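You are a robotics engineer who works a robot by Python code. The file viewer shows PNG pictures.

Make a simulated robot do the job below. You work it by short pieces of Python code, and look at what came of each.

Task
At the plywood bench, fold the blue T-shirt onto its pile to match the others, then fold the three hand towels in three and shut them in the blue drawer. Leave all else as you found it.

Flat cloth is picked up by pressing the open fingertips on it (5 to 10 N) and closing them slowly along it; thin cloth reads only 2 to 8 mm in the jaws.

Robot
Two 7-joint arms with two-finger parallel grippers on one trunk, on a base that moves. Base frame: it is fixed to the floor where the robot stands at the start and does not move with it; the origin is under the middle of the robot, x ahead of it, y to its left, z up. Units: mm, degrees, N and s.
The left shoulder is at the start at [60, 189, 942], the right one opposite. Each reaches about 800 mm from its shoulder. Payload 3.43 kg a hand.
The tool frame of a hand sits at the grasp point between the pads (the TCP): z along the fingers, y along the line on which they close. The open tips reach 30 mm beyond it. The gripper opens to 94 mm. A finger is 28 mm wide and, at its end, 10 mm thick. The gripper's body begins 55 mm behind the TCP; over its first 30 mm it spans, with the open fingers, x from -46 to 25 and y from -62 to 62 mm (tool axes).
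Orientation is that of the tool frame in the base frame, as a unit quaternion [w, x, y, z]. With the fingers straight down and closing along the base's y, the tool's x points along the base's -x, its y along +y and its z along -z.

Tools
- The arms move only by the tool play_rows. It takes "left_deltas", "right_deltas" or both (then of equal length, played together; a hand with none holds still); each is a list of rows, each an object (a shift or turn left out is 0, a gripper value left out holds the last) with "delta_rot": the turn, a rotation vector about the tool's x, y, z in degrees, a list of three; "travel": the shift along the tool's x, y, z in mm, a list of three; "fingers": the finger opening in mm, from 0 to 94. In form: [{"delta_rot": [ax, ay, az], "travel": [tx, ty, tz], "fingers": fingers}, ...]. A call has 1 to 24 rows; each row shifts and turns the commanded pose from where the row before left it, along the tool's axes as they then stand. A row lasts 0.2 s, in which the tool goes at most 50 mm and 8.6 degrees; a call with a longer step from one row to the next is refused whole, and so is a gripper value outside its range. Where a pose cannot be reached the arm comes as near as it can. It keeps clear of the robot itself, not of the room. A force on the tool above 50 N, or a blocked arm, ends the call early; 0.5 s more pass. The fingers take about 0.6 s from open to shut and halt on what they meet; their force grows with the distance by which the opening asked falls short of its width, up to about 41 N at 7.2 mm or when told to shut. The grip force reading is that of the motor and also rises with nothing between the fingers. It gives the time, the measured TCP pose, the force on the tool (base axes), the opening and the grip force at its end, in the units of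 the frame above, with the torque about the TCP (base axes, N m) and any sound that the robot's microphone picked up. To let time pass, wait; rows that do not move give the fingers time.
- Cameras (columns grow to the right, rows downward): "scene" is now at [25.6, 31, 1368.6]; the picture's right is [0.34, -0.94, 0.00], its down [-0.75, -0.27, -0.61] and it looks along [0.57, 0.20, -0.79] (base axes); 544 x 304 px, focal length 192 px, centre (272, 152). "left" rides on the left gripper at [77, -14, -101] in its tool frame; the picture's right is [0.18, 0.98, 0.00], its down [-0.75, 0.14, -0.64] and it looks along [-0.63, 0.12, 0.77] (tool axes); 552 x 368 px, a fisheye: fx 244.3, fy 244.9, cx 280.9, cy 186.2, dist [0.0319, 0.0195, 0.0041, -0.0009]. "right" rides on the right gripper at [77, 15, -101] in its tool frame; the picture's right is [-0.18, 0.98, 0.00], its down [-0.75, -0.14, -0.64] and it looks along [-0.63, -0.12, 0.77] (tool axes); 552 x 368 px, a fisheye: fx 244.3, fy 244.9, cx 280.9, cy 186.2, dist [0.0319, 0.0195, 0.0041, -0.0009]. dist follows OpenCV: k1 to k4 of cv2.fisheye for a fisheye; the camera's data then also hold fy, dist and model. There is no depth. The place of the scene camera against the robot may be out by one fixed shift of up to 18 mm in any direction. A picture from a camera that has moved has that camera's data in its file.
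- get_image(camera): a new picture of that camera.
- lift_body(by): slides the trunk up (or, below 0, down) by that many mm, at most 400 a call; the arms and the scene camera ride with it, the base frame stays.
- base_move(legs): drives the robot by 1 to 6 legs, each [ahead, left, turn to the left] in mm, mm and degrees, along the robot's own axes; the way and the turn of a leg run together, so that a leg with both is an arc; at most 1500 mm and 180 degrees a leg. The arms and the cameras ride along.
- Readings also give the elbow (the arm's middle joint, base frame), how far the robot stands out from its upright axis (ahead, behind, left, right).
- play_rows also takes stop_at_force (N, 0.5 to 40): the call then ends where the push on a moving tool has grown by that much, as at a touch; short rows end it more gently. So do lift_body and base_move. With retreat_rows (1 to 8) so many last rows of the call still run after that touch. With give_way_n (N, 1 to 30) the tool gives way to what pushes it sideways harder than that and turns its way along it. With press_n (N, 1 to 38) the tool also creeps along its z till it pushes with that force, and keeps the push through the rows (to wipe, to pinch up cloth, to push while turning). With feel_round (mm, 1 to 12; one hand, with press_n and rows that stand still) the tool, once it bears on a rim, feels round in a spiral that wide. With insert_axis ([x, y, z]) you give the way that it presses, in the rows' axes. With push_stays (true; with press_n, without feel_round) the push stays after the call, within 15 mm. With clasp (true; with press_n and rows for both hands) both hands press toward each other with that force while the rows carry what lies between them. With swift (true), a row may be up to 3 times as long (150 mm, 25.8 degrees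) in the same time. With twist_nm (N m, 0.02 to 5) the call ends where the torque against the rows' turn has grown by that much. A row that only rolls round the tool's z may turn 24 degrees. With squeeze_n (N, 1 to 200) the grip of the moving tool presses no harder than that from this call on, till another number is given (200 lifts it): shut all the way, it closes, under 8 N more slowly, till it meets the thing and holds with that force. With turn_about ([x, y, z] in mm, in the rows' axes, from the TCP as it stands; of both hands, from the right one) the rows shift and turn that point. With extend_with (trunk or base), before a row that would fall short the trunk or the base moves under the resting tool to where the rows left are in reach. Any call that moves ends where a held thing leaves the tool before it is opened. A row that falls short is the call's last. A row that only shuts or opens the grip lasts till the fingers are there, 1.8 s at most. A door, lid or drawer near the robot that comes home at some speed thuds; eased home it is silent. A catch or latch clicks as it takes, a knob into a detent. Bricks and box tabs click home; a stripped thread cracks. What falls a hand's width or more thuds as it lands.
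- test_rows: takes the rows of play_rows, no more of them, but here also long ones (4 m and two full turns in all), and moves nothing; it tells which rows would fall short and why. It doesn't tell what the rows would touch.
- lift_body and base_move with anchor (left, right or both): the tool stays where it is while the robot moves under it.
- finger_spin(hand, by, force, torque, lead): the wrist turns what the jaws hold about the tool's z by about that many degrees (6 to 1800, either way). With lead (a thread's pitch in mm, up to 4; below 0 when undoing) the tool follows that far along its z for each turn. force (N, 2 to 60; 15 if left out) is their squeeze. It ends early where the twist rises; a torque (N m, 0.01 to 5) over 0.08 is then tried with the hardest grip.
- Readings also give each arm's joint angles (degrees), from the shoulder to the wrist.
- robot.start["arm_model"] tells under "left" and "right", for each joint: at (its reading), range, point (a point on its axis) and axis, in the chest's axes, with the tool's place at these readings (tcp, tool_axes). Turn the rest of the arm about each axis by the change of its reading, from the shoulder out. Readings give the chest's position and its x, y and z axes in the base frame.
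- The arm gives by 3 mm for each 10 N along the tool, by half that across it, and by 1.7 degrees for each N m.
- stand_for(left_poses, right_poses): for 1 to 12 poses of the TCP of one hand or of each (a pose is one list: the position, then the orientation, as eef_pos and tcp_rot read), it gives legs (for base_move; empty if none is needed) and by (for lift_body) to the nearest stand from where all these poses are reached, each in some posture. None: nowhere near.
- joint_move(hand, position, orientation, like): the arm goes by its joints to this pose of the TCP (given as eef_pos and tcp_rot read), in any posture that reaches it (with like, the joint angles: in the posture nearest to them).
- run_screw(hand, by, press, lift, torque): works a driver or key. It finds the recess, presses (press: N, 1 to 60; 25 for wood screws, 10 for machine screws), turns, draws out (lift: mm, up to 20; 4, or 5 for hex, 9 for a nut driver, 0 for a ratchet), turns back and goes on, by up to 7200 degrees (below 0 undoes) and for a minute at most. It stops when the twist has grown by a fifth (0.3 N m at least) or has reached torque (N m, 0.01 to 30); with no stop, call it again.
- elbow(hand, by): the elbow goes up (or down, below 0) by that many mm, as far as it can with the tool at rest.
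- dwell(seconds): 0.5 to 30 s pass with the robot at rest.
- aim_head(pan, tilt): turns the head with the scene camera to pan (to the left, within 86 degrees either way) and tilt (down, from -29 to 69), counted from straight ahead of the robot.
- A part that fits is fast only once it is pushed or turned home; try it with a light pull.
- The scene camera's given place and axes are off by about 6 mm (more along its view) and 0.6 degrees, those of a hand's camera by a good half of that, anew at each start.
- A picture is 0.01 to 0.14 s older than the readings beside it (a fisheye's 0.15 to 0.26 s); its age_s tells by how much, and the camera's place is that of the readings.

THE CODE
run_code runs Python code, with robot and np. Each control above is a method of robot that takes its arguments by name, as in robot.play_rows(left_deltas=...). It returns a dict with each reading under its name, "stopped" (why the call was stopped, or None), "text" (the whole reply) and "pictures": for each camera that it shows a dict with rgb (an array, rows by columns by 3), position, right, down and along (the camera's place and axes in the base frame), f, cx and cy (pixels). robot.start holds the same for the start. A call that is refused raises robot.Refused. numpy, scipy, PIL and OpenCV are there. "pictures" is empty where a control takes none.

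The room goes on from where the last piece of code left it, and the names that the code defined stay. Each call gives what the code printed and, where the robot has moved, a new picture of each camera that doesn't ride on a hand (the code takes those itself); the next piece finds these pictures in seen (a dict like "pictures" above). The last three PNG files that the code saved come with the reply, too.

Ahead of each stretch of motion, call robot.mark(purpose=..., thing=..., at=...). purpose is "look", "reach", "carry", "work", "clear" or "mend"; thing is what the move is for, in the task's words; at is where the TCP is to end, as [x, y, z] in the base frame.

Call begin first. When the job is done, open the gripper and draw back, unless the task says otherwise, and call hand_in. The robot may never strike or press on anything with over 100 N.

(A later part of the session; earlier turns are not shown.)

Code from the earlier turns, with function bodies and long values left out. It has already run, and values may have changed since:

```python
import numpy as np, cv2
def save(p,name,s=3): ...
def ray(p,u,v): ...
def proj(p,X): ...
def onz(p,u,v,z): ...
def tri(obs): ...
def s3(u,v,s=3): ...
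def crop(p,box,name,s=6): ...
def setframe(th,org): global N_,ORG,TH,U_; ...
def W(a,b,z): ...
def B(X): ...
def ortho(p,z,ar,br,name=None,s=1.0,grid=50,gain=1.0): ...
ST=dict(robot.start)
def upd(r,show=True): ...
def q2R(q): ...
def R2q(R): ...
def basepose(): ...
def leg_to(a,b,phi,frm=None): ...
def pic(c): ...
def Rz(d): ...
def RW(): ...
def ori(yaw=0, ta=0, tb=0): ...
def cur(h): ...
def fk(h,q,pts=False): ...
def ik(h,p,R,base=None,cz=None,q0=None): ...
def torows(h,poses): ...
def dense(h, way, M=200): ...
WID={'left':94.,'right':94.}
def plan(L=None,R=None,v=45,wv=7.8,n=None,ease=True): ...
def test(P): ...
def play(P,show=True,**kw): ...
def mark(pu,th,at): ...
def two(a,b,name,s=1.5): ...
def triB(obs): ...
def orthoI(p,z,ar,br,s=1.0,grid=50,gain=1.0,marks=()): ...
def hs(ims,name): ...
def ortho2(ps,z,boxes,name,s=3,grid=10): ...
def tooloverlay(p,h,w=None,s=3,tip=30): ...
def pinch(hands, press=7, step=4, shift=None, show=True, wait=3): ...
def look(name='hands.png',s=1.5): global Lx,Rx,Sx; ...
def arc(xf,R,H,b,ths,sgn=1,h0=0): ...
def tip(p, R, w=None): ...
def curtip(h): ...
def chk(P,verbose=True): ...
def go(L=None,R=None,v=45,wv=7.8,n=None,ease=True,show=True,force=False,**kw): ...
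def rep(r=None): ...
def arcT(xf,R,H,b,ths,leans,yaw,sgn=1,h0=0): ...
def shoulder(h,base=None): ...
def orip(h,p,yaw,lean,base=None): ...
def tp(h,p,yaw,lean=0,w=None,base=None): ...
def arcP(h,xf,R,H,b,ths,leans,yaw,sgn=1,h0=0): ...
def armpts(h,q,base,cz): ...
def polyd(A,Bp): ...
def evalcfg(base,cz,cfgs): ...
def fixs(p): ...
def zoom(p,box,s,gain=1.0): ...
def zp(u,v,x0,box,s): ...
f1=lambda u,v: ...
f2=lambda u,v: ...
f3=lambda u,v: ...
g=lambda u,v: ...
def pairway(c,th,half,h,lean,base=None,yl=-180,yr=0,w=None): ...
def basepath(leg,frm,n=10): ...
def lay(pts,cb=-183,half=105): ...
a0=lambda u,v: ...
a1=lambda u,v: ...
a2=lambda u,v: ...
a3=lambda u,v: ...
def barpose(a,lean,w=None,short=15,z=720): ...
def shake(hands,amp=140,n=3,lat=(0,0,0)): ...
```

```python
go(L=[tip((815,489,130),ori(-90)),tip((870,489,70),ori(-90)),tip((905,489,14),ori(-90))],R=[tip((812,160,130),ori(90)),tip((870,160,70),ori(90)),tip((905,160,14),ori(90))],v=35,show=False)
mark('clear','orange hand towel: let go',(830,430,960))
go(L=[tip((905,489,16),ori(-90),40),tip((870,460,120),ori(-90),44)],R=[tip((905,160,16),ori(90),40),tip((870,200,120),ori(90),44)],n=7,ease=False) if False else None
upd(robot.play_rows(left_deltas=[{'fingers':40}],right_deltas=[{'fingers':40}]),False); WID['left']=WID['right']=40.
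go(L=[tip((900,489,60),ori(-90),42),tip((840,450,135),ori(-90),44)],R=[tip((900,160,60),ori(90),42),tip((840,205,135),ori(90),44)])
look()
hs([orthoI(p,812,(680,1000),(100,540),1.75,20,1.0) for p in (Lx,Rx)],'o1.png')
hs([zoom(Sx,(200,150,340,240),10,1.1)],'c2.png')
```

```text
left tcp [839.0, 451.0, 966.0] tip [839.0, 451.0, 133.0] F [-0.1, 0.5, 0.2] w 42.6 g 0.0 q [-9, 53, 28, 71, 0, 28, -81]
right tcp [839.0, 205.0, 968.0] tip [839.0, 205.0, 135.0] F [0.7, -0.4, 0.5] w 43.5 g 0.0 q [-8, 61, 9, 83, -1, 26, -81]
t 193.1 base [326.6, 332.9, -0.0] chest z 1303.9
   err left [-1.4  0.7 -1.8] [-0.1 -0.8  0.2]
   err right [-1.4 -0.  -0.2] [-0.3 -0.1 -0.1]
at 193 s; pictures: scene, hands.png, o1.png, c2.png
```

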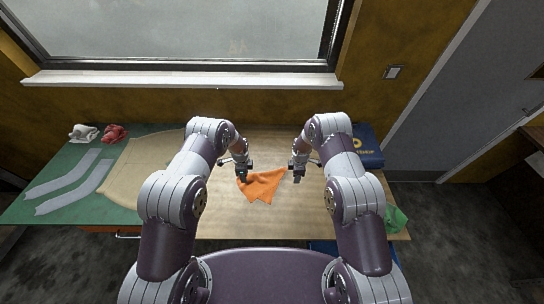

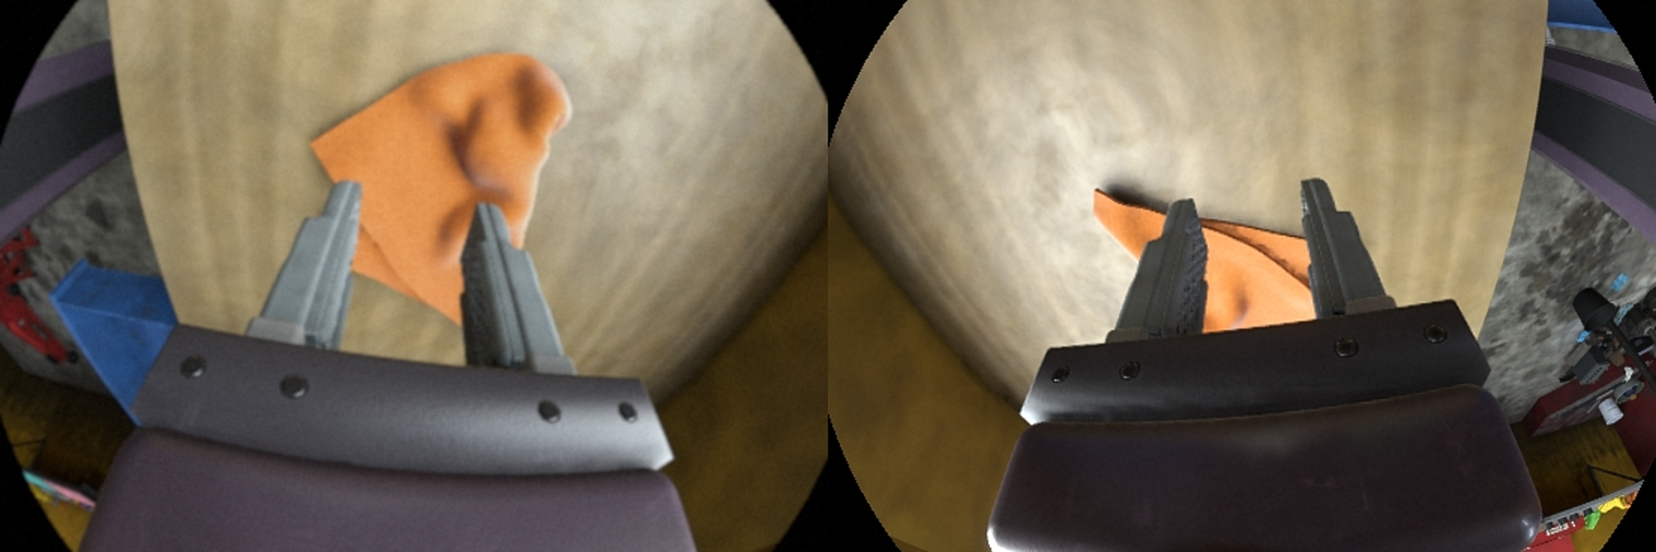

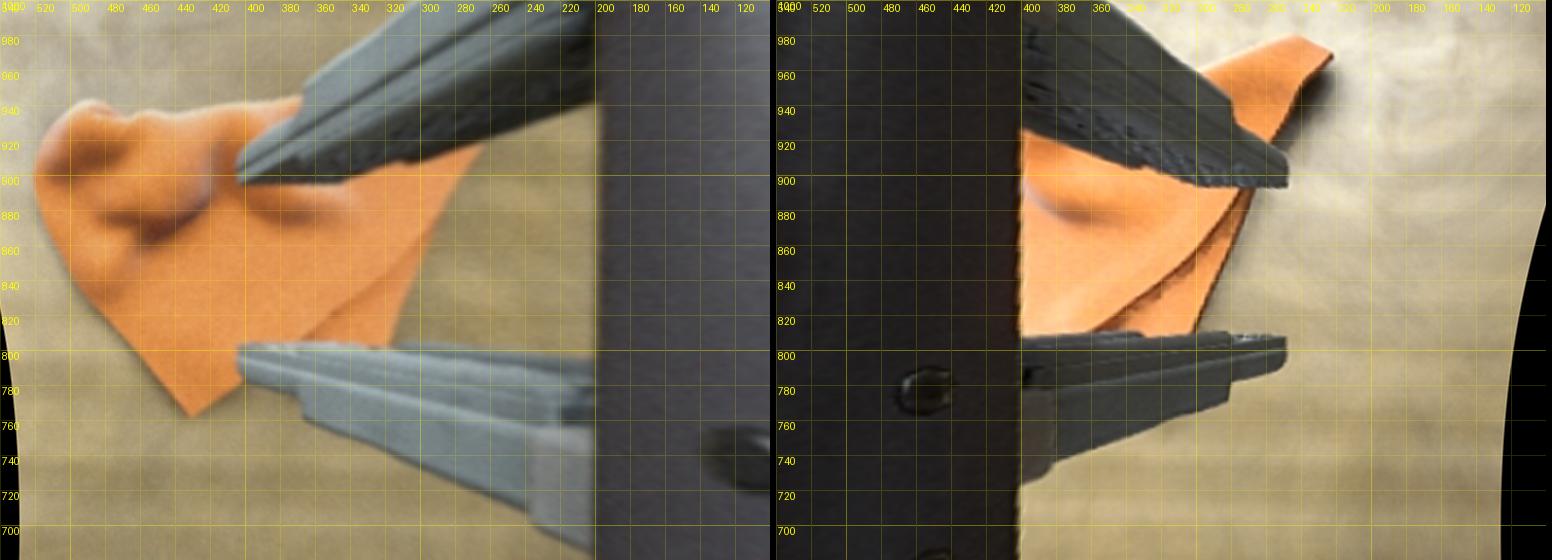

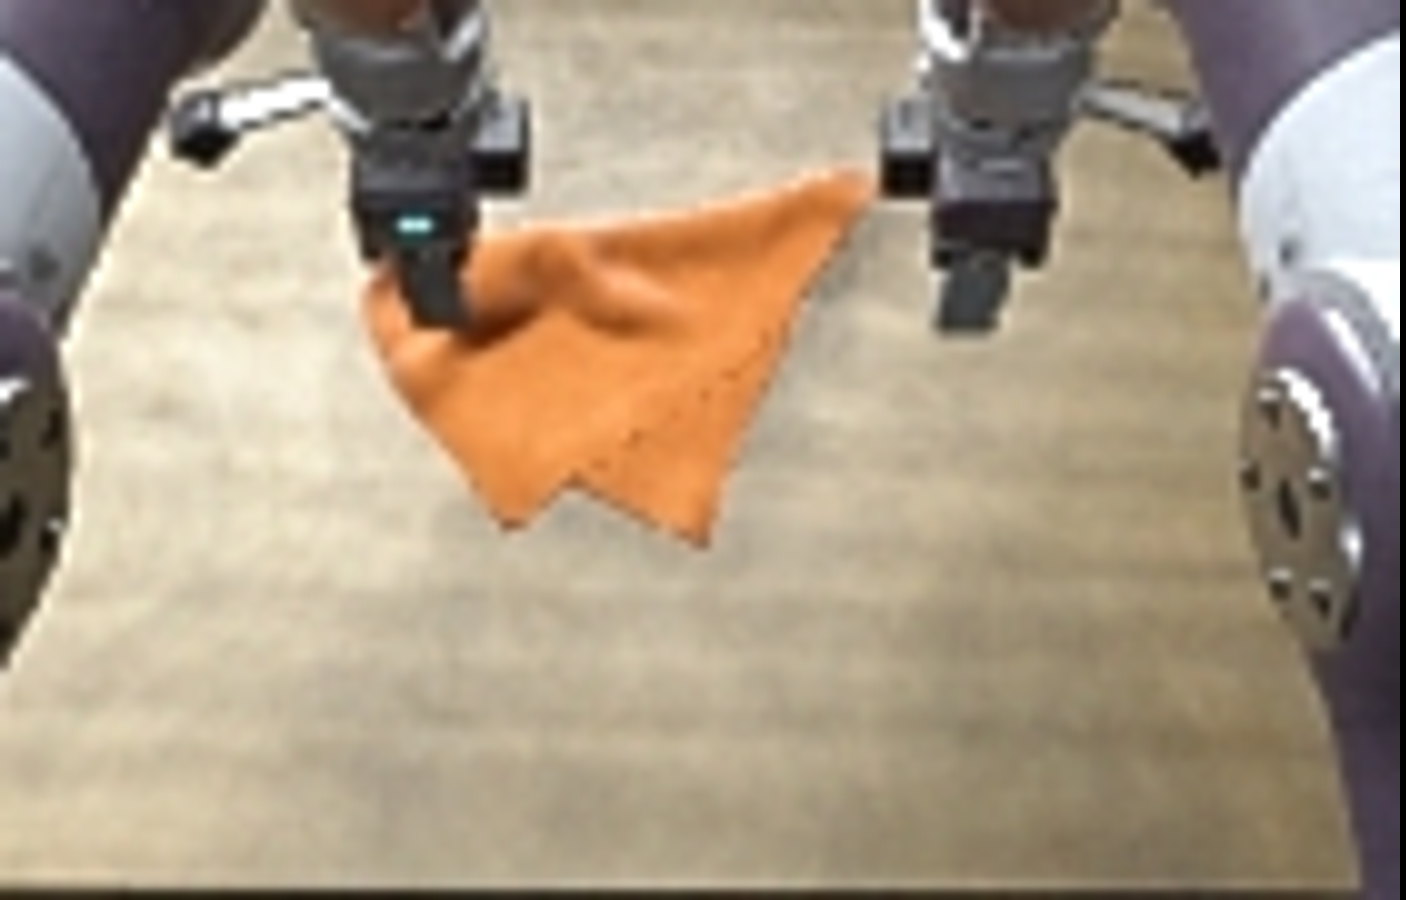

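```python
print('E',B(onz(Lx,*s3(310,146,1.5),804)).round(),B(onz(Sx,*zp(512,532,0,(200,150),10),804)).round(),'F',B(onz(Sx,*zp(705,548,0,(200,150),10),801)).round())
mark('reach','orange hand towel: upper free corner',(795,434,836))
go(L=[tip((797,436,50),ori(-90),40),tip((795,434,10),ori(-90),40)],R=[tip((810,215,110),ori(60),40),tip((790,225,100),ori(35),40)],show=False)
mark('work','orange hand towel: open it out',(865,500,850))
pinch(['left'],shift={'left':(12,0,0)},wait=3)
go(L=[tip((825,450,70),ori(-80)),tip((870,490,105),ori(-62))],R=[tip((780,275,75),ori(5)),tip((775,325,55),ori(-24))])
look()
hs([orthoI(p,803,(680,1000),(160,560),1.9,20,1.0) for p in (Rx,Sx)],'o1.png')
```

```text
E [760. 426. 804.] [760. 415. 804.] F [753. 318. 801.]
left tcp [806.0, 434.0, 835.0] tip [806.0, 434.0, 2.0] F [-1.7, 0.3, 6.9] w 0.0 g 9.7 q [-12, 74, 28, 58, 0, 20, -78]
right tcp [790.0, 225.0, 932.0] tip [790.0, 225.0, 100.0] F [0.6, 0.0, 0.6] w 40.6 g 0.0 q [-11, 61, 15, 89, 1, 16, -25]
t 198.7 base [326.6, 332.9, 0.1] chest z 1303.9
left tcp [871.0, 490.0, 935.0] tip [871.0, 490.0, 102.0] F [-0.3, 0.2, 0.3] w 0.0 g 10.4 q [-4, 64, 23, 60, 0, 34, -59]
right tcp [776.0, 326.0, 888.0] tip [776.0, 326.0, 55.0] F [0.3, -0.4, 0.5] w 40.6 g 0.1 q [-25, 70, 14, 79, 0, 18, 49]
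t 201.0 base [326.6, 332.9, -0.0] chest z 1303.8
   err left [ 0.7  0.4 -2.9] [-0.2  0.3 -0.3]
   err right [0.7 0.8 0.1] [ 0.1  0.2 -0.4]
at 201 s; pictures: scene, hands.png, o1.png
```

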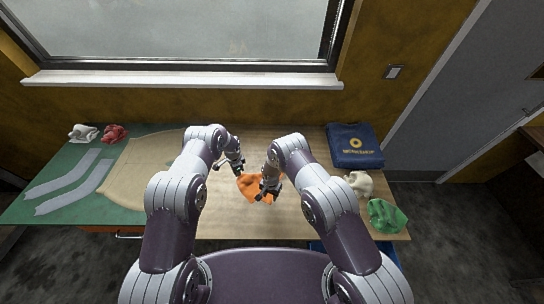

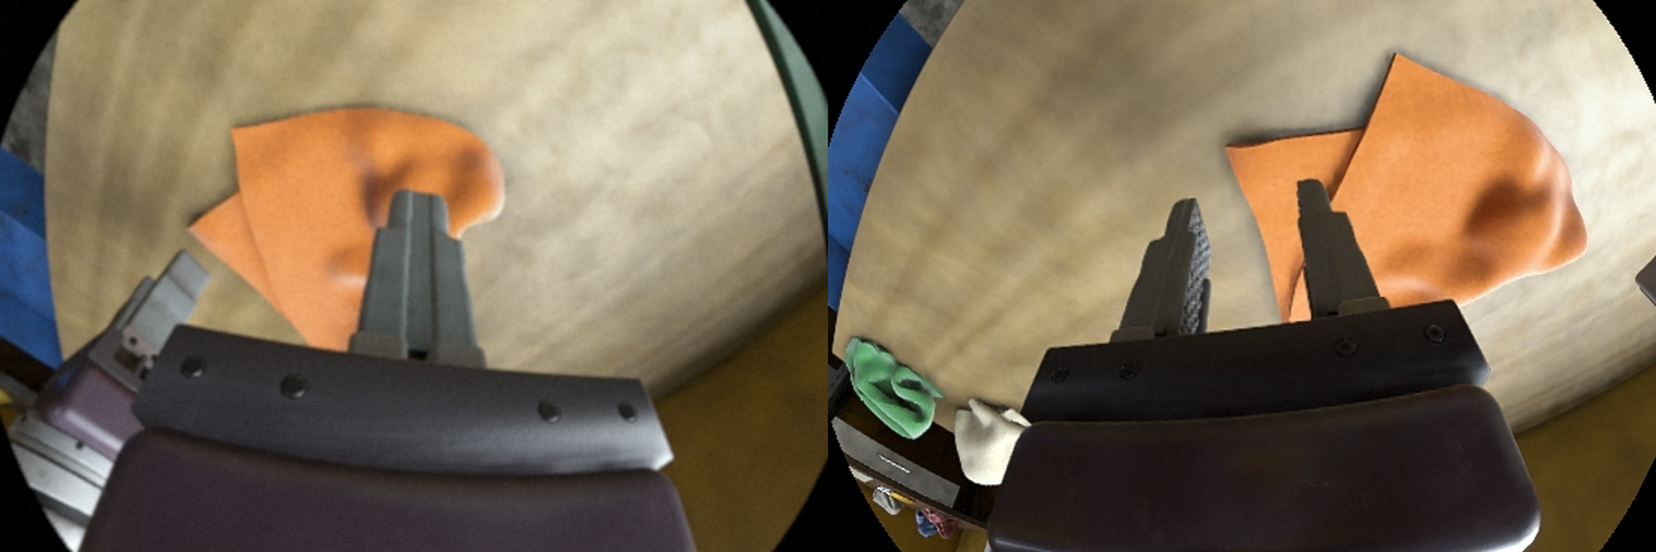

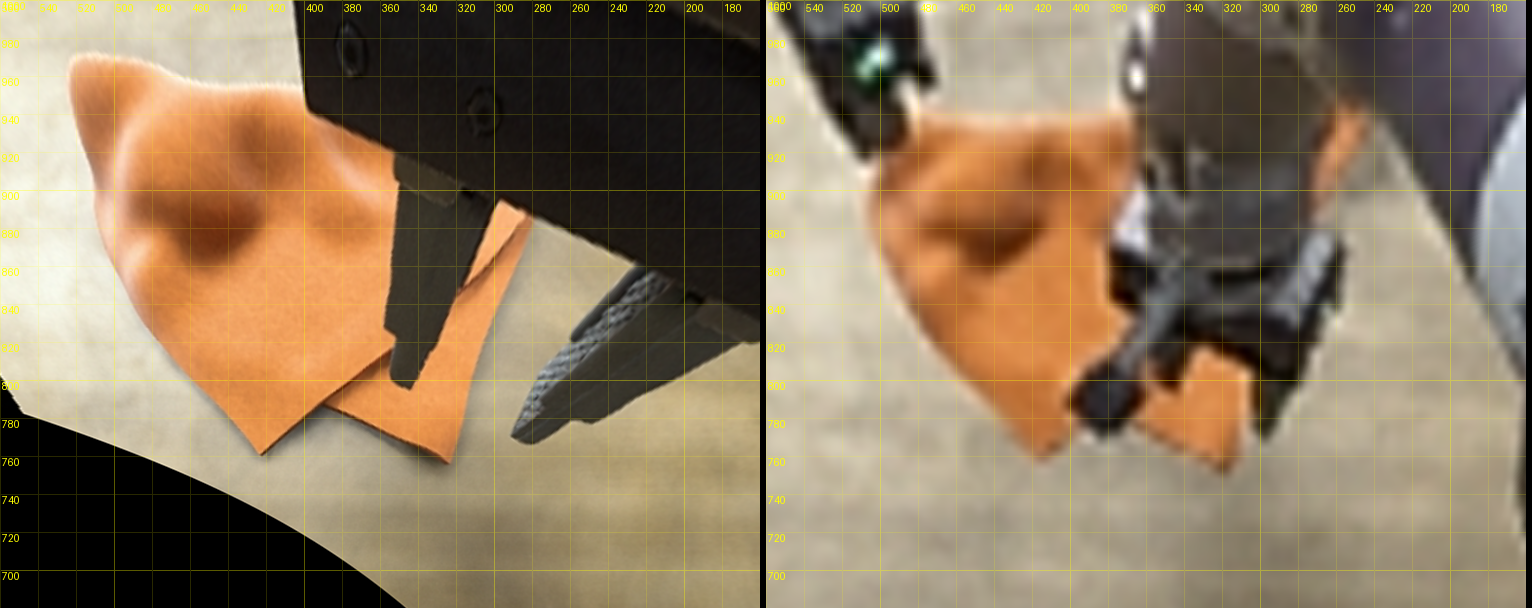

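```python
mark('mend','orange hand towel: pinch the upper corner again',(795,428,836))
go(L=[tip((815,440,60),ori(-90,4),44),tip((792,427,9),ori(-90,7),44)],R=[tip((780,265,75),ori(-10),40),tip((785,225,80),ori(0),40)],show=False)
pinch(['left'],press=8,shift={'left':(16,0,2)},wait=3)
look()
```

```text
left tcp [806.0, 426.0, 834.0] tip [810.0, 427.0, 2.0] F [-1.1, -0.7, 6.7] w 4.3 g 41.0 q [-14, 70, 34, 61, -13, 9, -63]
right tcp [784.0, 224.0, 913.0] tip [784.0, 224.0, 80.0] F [0.6, -0.1, 0.2] w 40.6 g 0.1 q [-12, 62, 17, 87, -1, 14, 12]
t 206.3 base [326.6, 332.9, -0.0] chest z 1303.9
at 206 s; pictures: scene, hands.png
```

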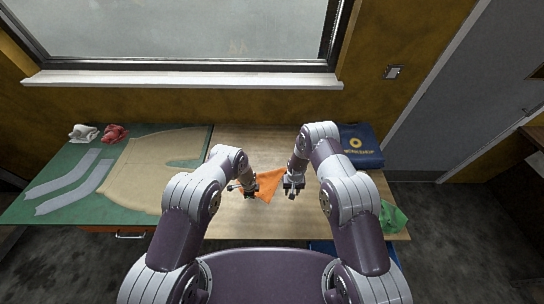

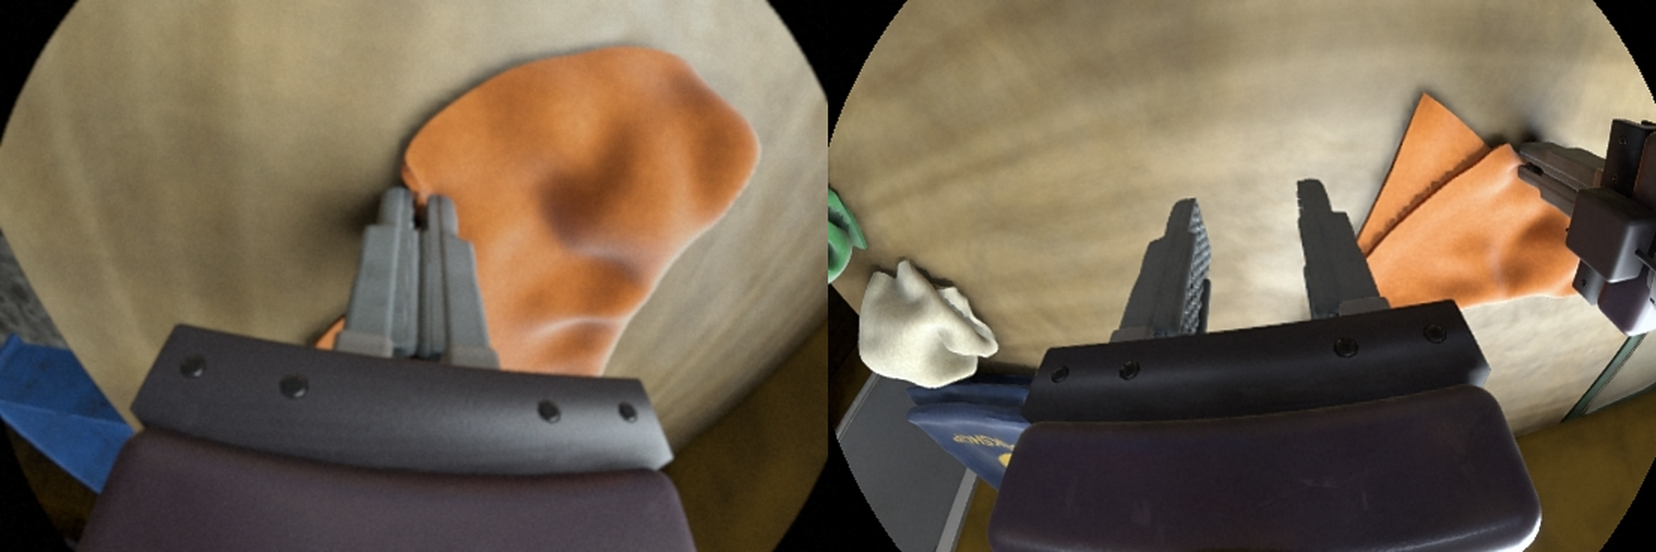

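```python
mark('work','orange hand towel: open it out',(865,500,850))
go(L=[tip((830,440,60),ori(-80)),tip((880,475,105),ori(-65))],R=[tip((782,270,70),ori(-12)),tip((785,330,45),ori(-24))],v=35)
look()
hs([orthoI(p,802,(680,1000),(160,560),1.9,20,1.0) for p in (Rx,Sx)],'o1.png')
```

```text
left tcp [881.0, 475.0, 935.0] tip [881.0, 475.0, 102.0] F [-0.1, 0.3, 0.1] w 4.1 g 41.2 q [-5, 67, 20, 58, 0, 36, -59]
right tcp [787.0, 330.0, 878.0] tip [787.0, 330.0, 45.0] F [0.2, -0.1, 0.4] w 40.6 g 0.1 q [-25, 73, 13, 74, 0, 20, 49]
t 209.2 base [326.6, 332.9, -0.0] chest z 1303.8
   err left [ 0.8  0.4 -3.2] [ 0.1  0.3 -0.1]
   err right [ 1.9 -0.   0.1] [ 0.1  0.1 -0.1]
at 209 s; pictures: scene, hands.png, o1.png
```

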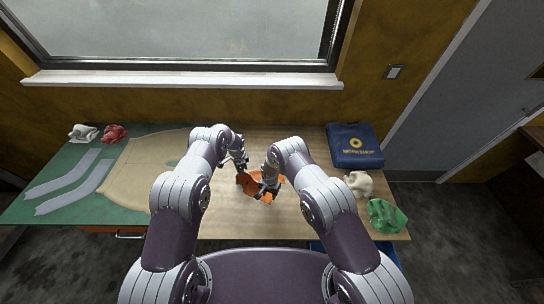

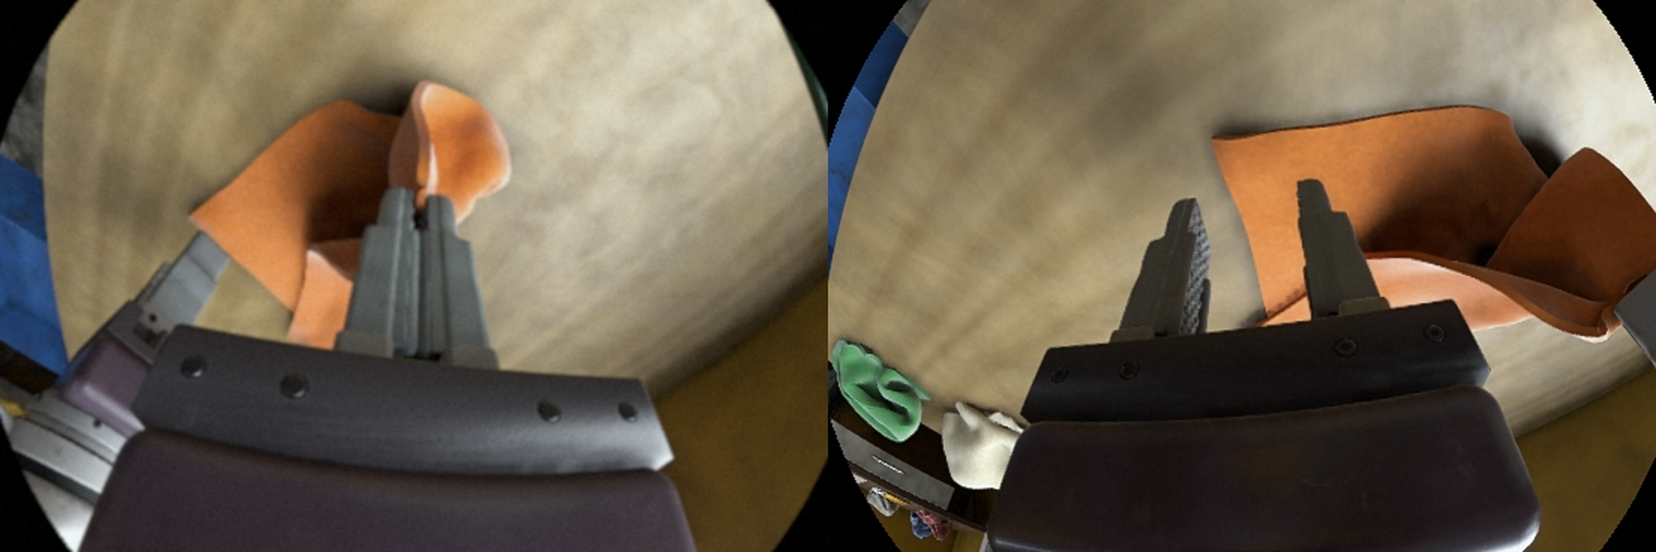

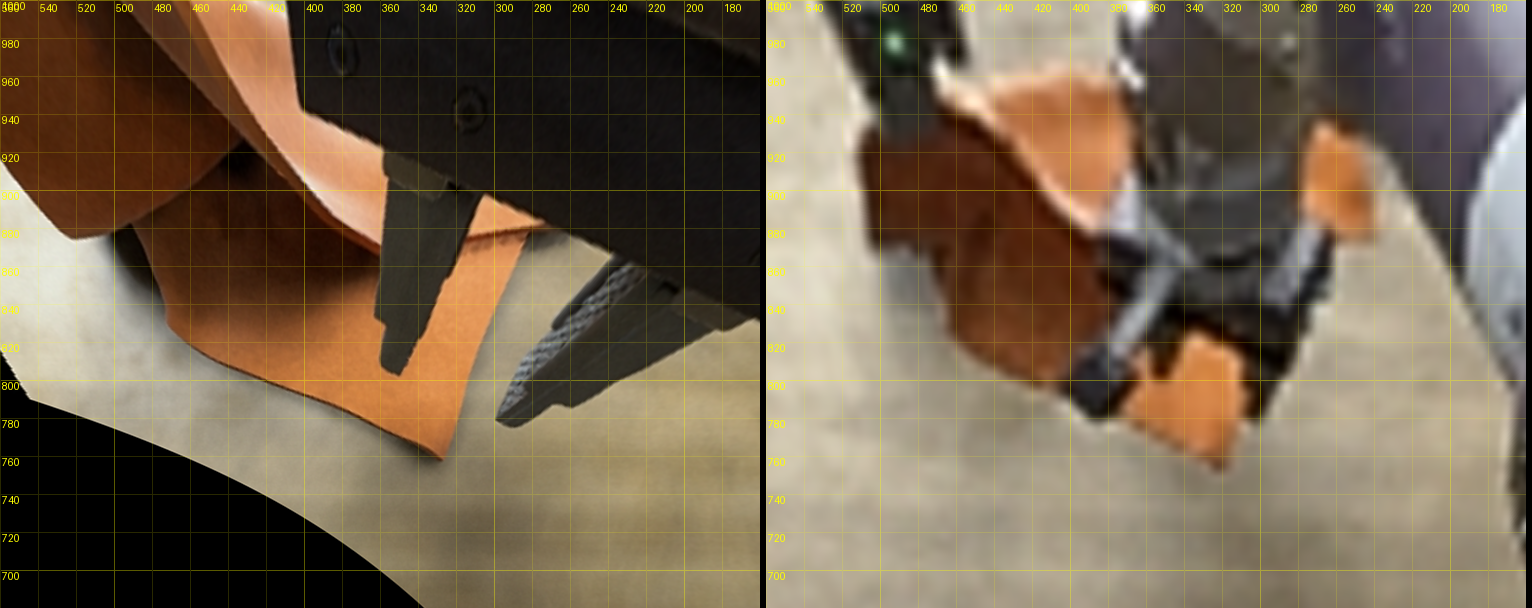

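```python
def dirv(d): return np.array([np.cos(np.radians(d)),np.sin(np.radians(d))])
def held(*hands):
    for h in hands:
        if ST[h+'_gripper_width']<2: raise RuntimeError(h+' pinch is empty')
go(R=[tip((787,349,9),ori(-22),40)],v=30,show=False)
pinch(['right'],press=8,shift={'right':(*(16*dirv(68)),0)},wait=3); held('right')
M=np.array([785,335.])
Lw=[tip((885,495,75),ori(-55))]; Rw=[tip((755,305,20),ori(-15))]
for th,d,h in ((62,280,30),(82,295,22),(102,295,20),(122,295,20),(141,295,20)):
    c=M+np.array([8,35])*(141-th)/79
    Lw.append(tip((*(c+d/2*dirv(th)),h),ori(th-96))); Rw.append(tip((*(c-d/2*dirv(th)),min(h,20)),ori(th-51)))
go(Lw,Rw,v=35)
look()
hs([orthoI(p,805,(560,1000),(120,560),1.25,20,1.0) for p in (Lx,Rx,Sx)],'o1.png')
```

```text
left tcp [880.0, 475.0, 935.0] tip [880.0, 475.0, 102.0] F [-0.3, 0.3, 0.1] w 4.1 g 41.3 q [-5, 67, 20, 58, 0, 36, -59]
right tcp [793.0, 362.0, 835.0] tip [793.0, 362.0, 2.0] F [0.7, -2.8, 7.6] w 4.9 g 26.8 q [-29, 85, 10, 61, -1, 24, 51]
t 213.0 base [326.6, 332.9, -0.0] chest z 1304.0
left tcp [671.0, 427.0, 853.0] tip [671.0, 427.0, 20.0] F [-0.1, 0.4, 0.2] w 3.8 g 41.1 q [-19, 50, 56, 75, 10, -1, 53]
right tcp [899.0, 244.0, 850.0] tip [899.0, 244.0, 17.0] F [0.3, 0.0, 0.2] w 4.3 g 25.2 q [-11, 96, 2, 40, 0, 42, -79]
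t 217.6 base [326.6, 332.9, -0.0] chest z 1303.8
   err left [ 0.4 -0.5 -0.2] [ 0.2  0.2 -0.1]
   err right [-0.6  1.7 -3.3] [ 0.2  0.1 -0.3]
at 218 s; pictures: scene, hands.png, o1.png
```

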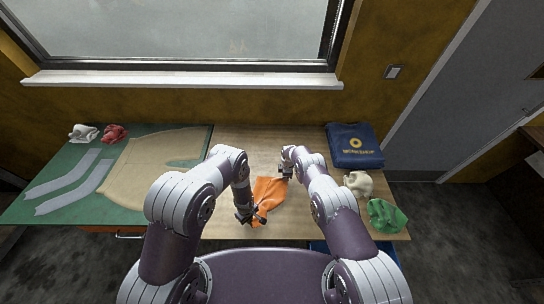

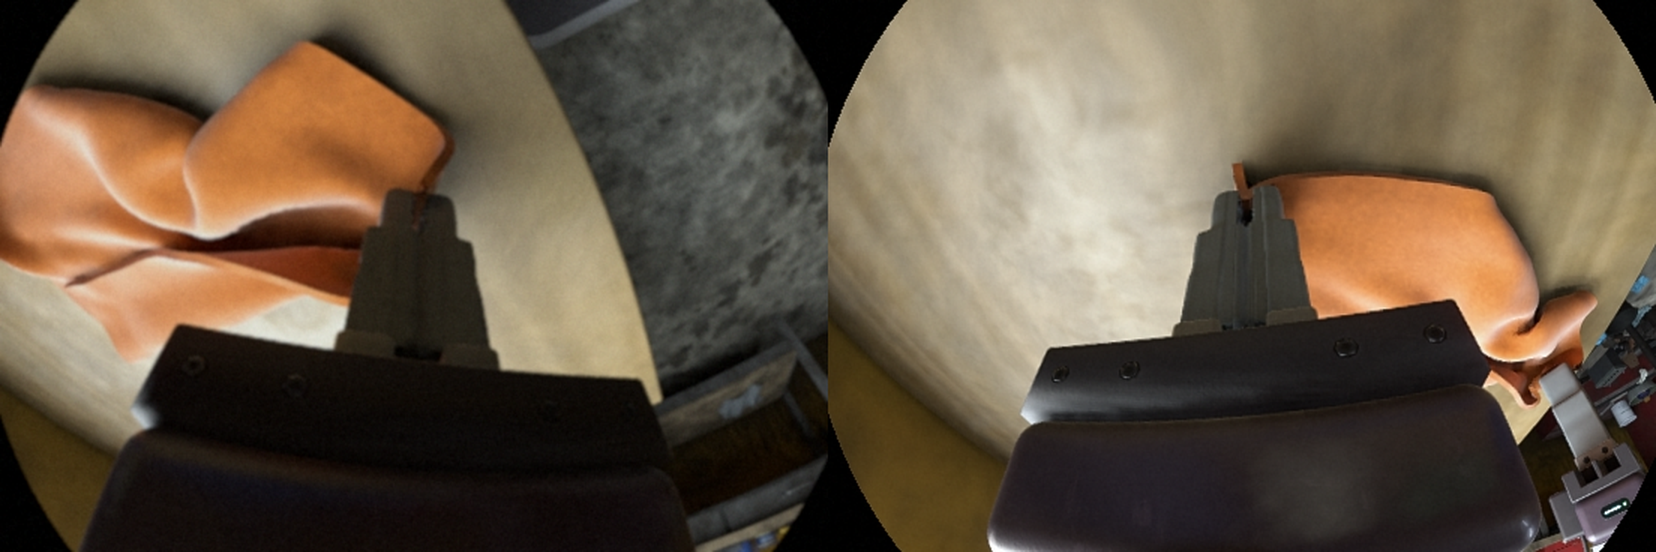

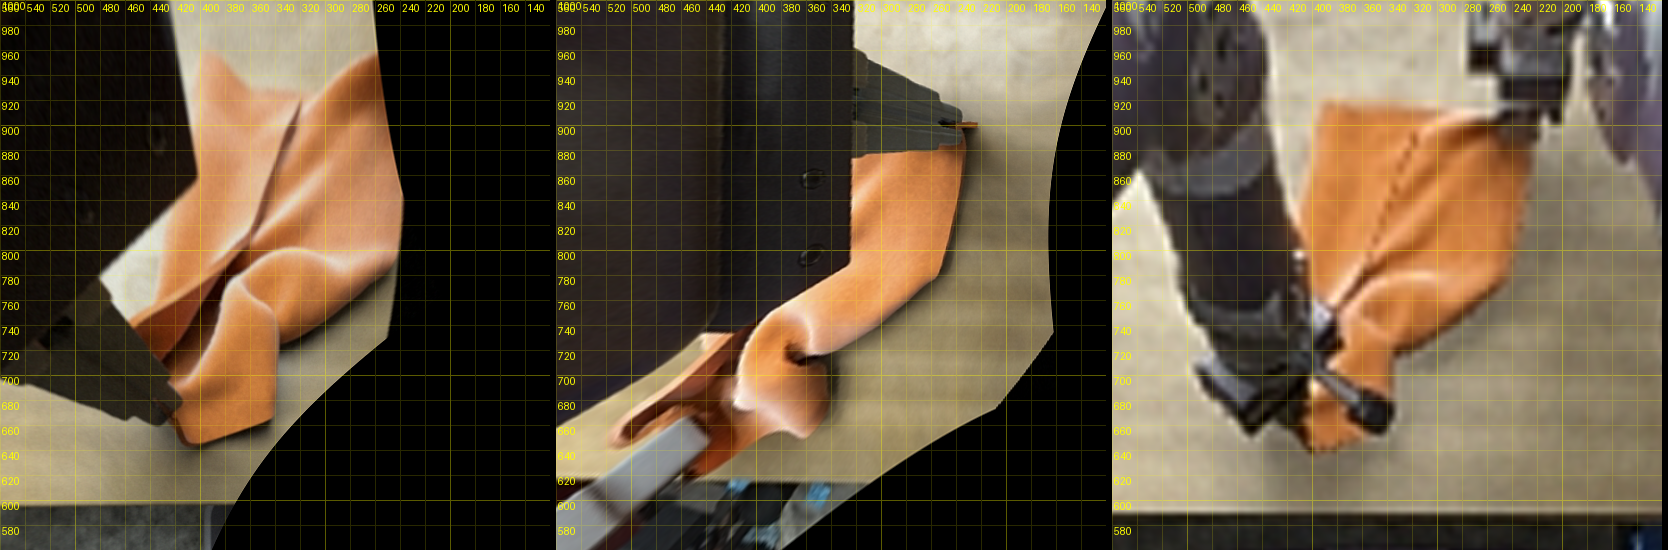

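```python
def stretch(dmax=90,f=6,dh=0,share=0.5):
    (pl,Rl),(pr,Rr)=cur('left'),cur('right'); d=curtip('left')-curtip('right'); d[2]=0; d/=np.linalg.norm(d)
    r=go(L=[(pl+d*dmax*share+[0,0,dh],Rl)],R=[(pr-d*dmax*(1-share)+[0,0,dh],Rr)],v=5,ease=False,stop_at_force=f)
    print('span',np.linalg.norm(curtip('left')-curtip('right')).round()); return r
stretch(80,7,6,0.8)
look()
hs([orthoI(p,805,(560,1000),(120,560),1.25,20,1.0) for p in (Lx,Rx,Sx)],'o1.png')
```

```text
STOPPED: stopped in row 13 (left hand): the force on the tool changed by as much as was asked; the commanded pose now lies on the row's line, as far along as the tool got
left tcp [625.0, 466.0, 859.0] tip [625.0, 466.0, 26.0] F [5.3, -1.6, 0.2] w 4.1 g 40.9 q [-14, 33, 79, 71, 2, -4, 57]
right tcp [908.0, 236.0, 854.0] tip [908.0, 236.0, 21.0] F [-4.8, 1.5, 0.0] w 4.6 g 25.7 q [-10, 97, 0, 38, 1, 46, -81]
t 221.2 base [326.6, 332.9, 0.1] chest z 1297.1
  | stopped in row 13 (left hand): the force on the tool changed by as much as was asked; the commanded pose now lies on the row's line, as far along as the tool got
   err left [ 4.  -1.8  0.4] [-0.3 -0.9 -0. ]
   err right [-3.1  1.8 -1.9] [0.5 0.5 0.2]
span 364.0
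at 221 s; pictures: scene, hands.png, o1.png
```

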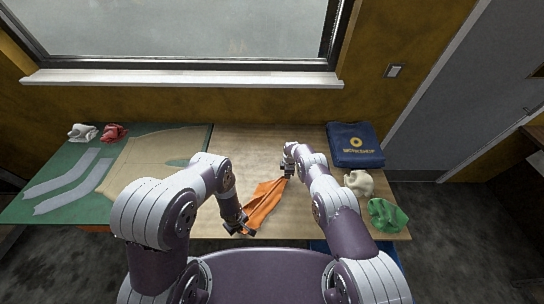

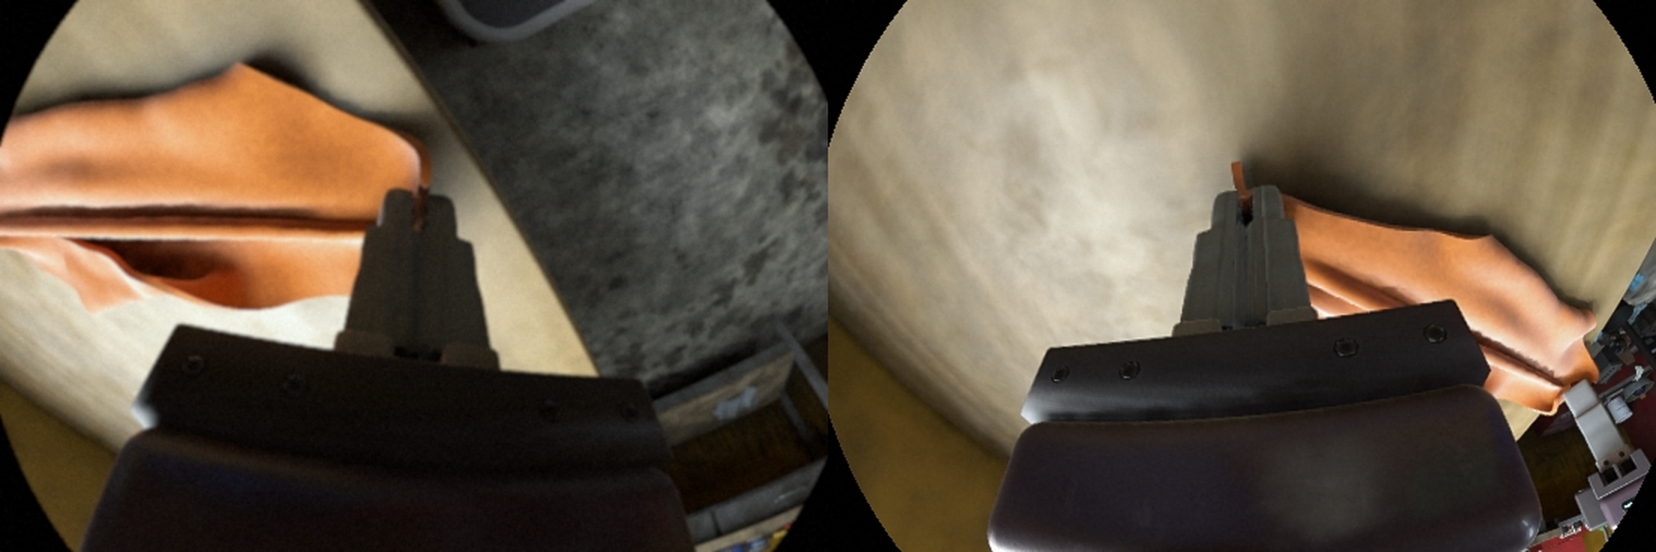

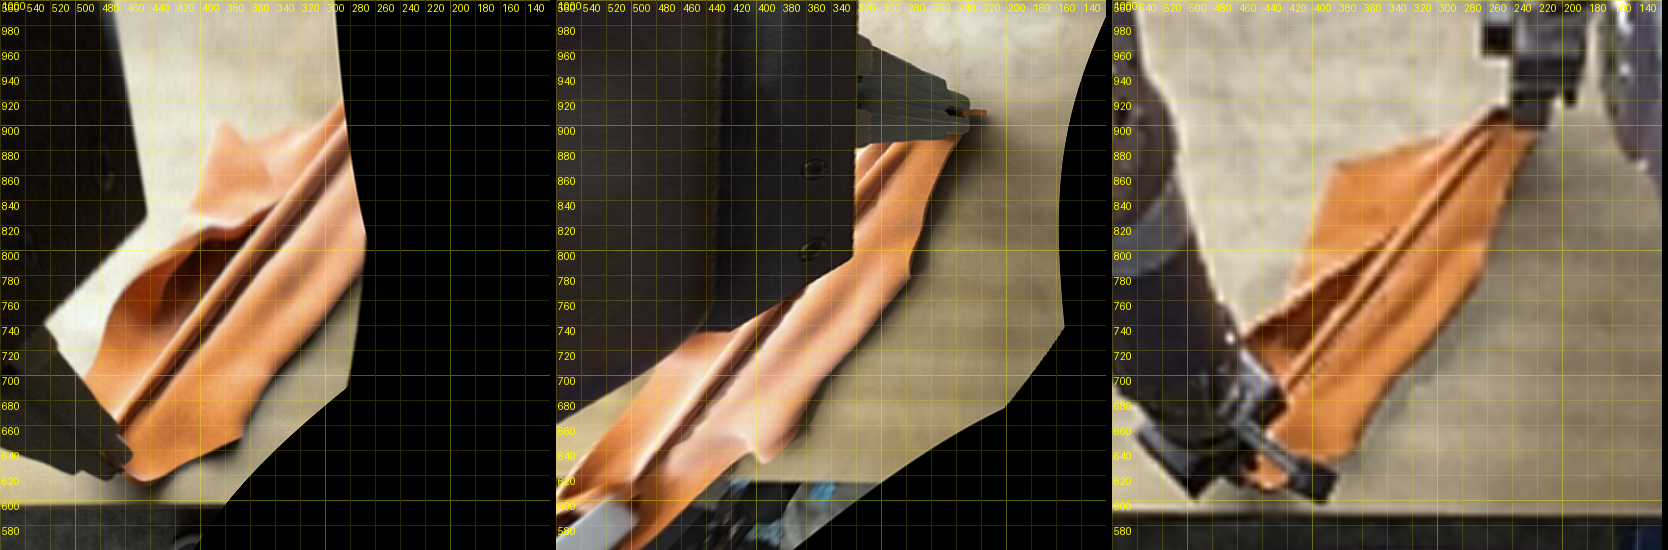

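```python
mark('reach','orange hand towel: the neighbouring corner',(870,385,836))
go(L=[tip((650,445,16),ori(45),0),tip((655,441,16),ori(45),40)],n=5,ease=False,show=False)
go(L=[tip((680,440,80),ori(30),40),tip((780,430,110),ori(-30),40),tip((850,410,80),ori(-90),40)],wv=8.2)
look()
hs([orthoI(p,805,(560,1000),(120,560),1.25,20,1.0) for p in (Lx,Rx,Sx)],'o1.png')
```

```text
left tcp [850.0, 410.0, 913.0] tip [849.0, 410.0, 80.0] F [-0.4, 0.5, 0.2] w 40.0 g 0.1 q [-14, 62, 33, 52, 0, 33, -77]
right tcp [910.0, 235.0, 855.0] tip [910.0, 235.0, 22.0] F [0.4, -0.3, 0.4] w 4.3 g 25.4 q [-10, 98, -3, 40, 0, 45, -80]
t 227.0 base [326.6, 332.9, -0.0] chest z 1300.1
   err left [-0.5  0.2  0.2] [-0.1  0.1 -0. ]
at 227 s; pictures: scene, hands.png, o1.png
```

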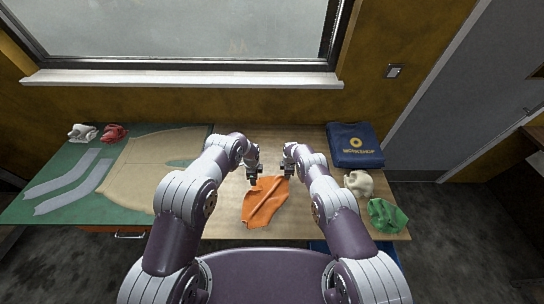

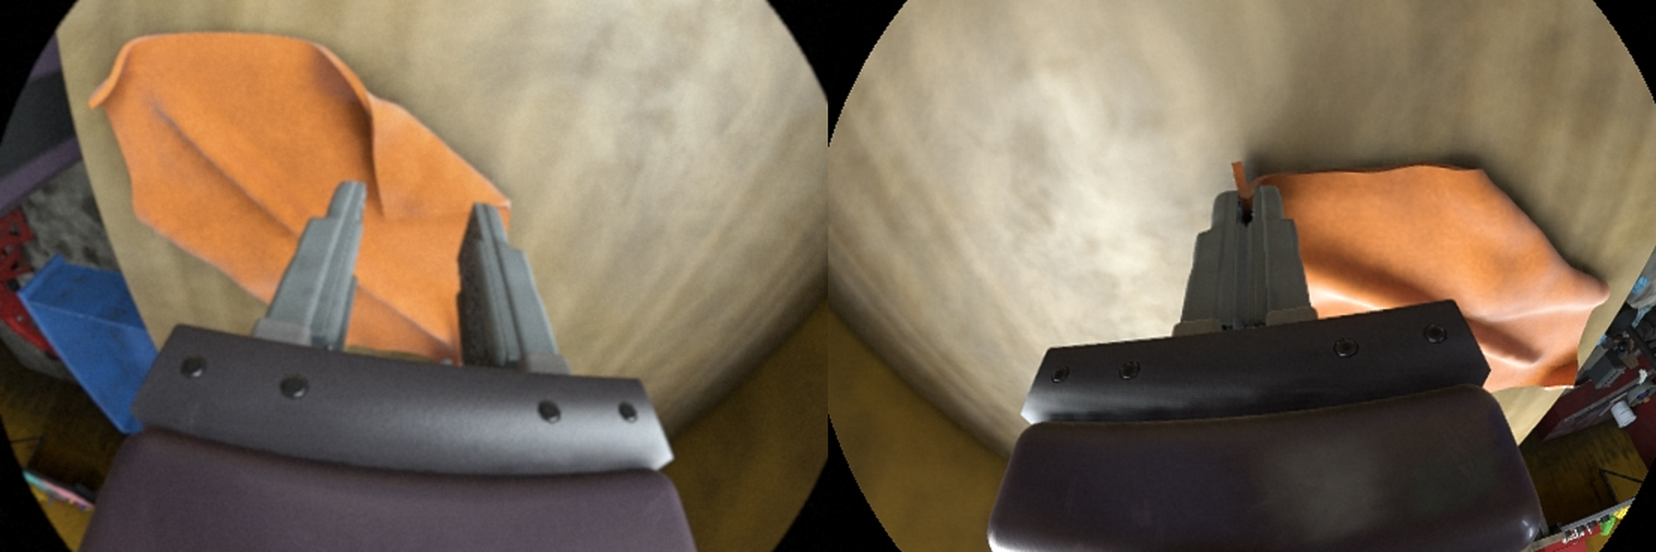

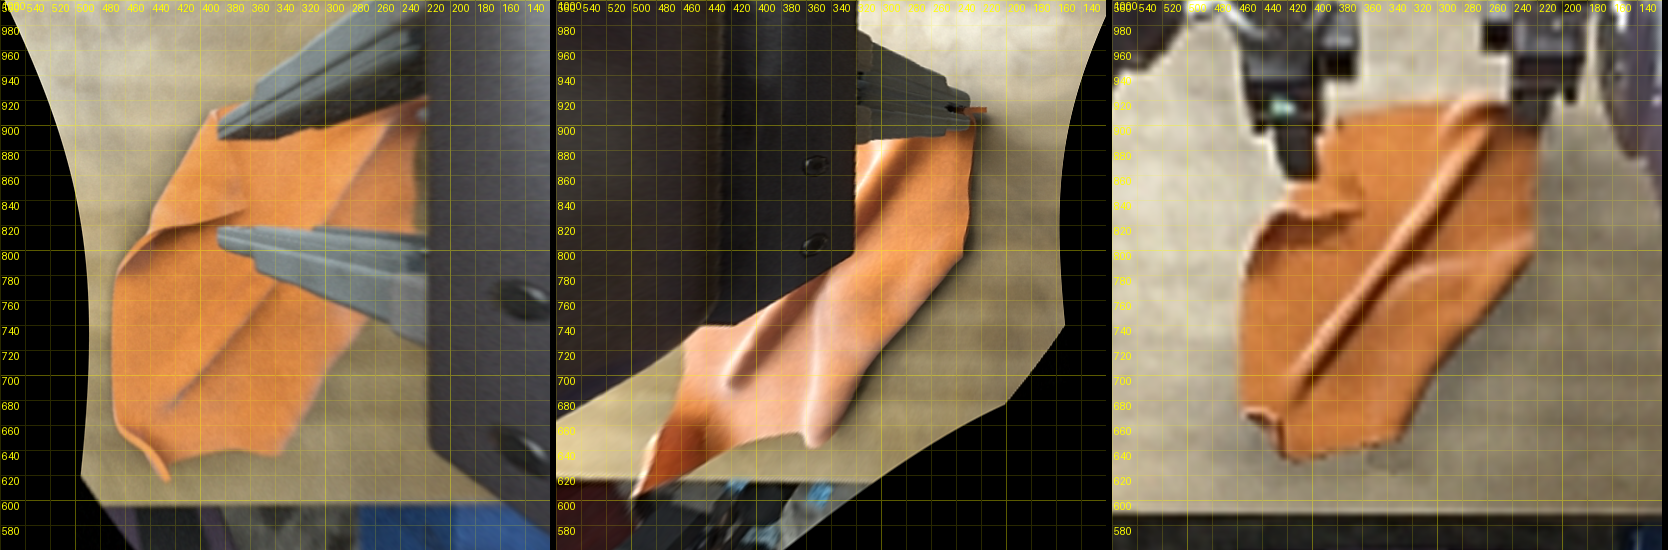

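```python
mark('work','orange hand towel: turn it over',(650,220,855))
go(L=[tip((820,500,120),ori(-90)),tip((790,590,160),ori(-90)),tip((780,610,170),ori(-90))],
   R=[tp('right',(890,270,130),90,10),tp('right',(875,350,290),90,28),tp('right',(885,415,405),90,40)],v=42,show=False)
look()
hs([zoom(Sx,(190,110,340,230),6,1.3),zoom(Rx,(200,0,480,230),3,1.4)],'c1.png')
```

```text
at 231 s; pictures: scene, hands.png, c1.png
```

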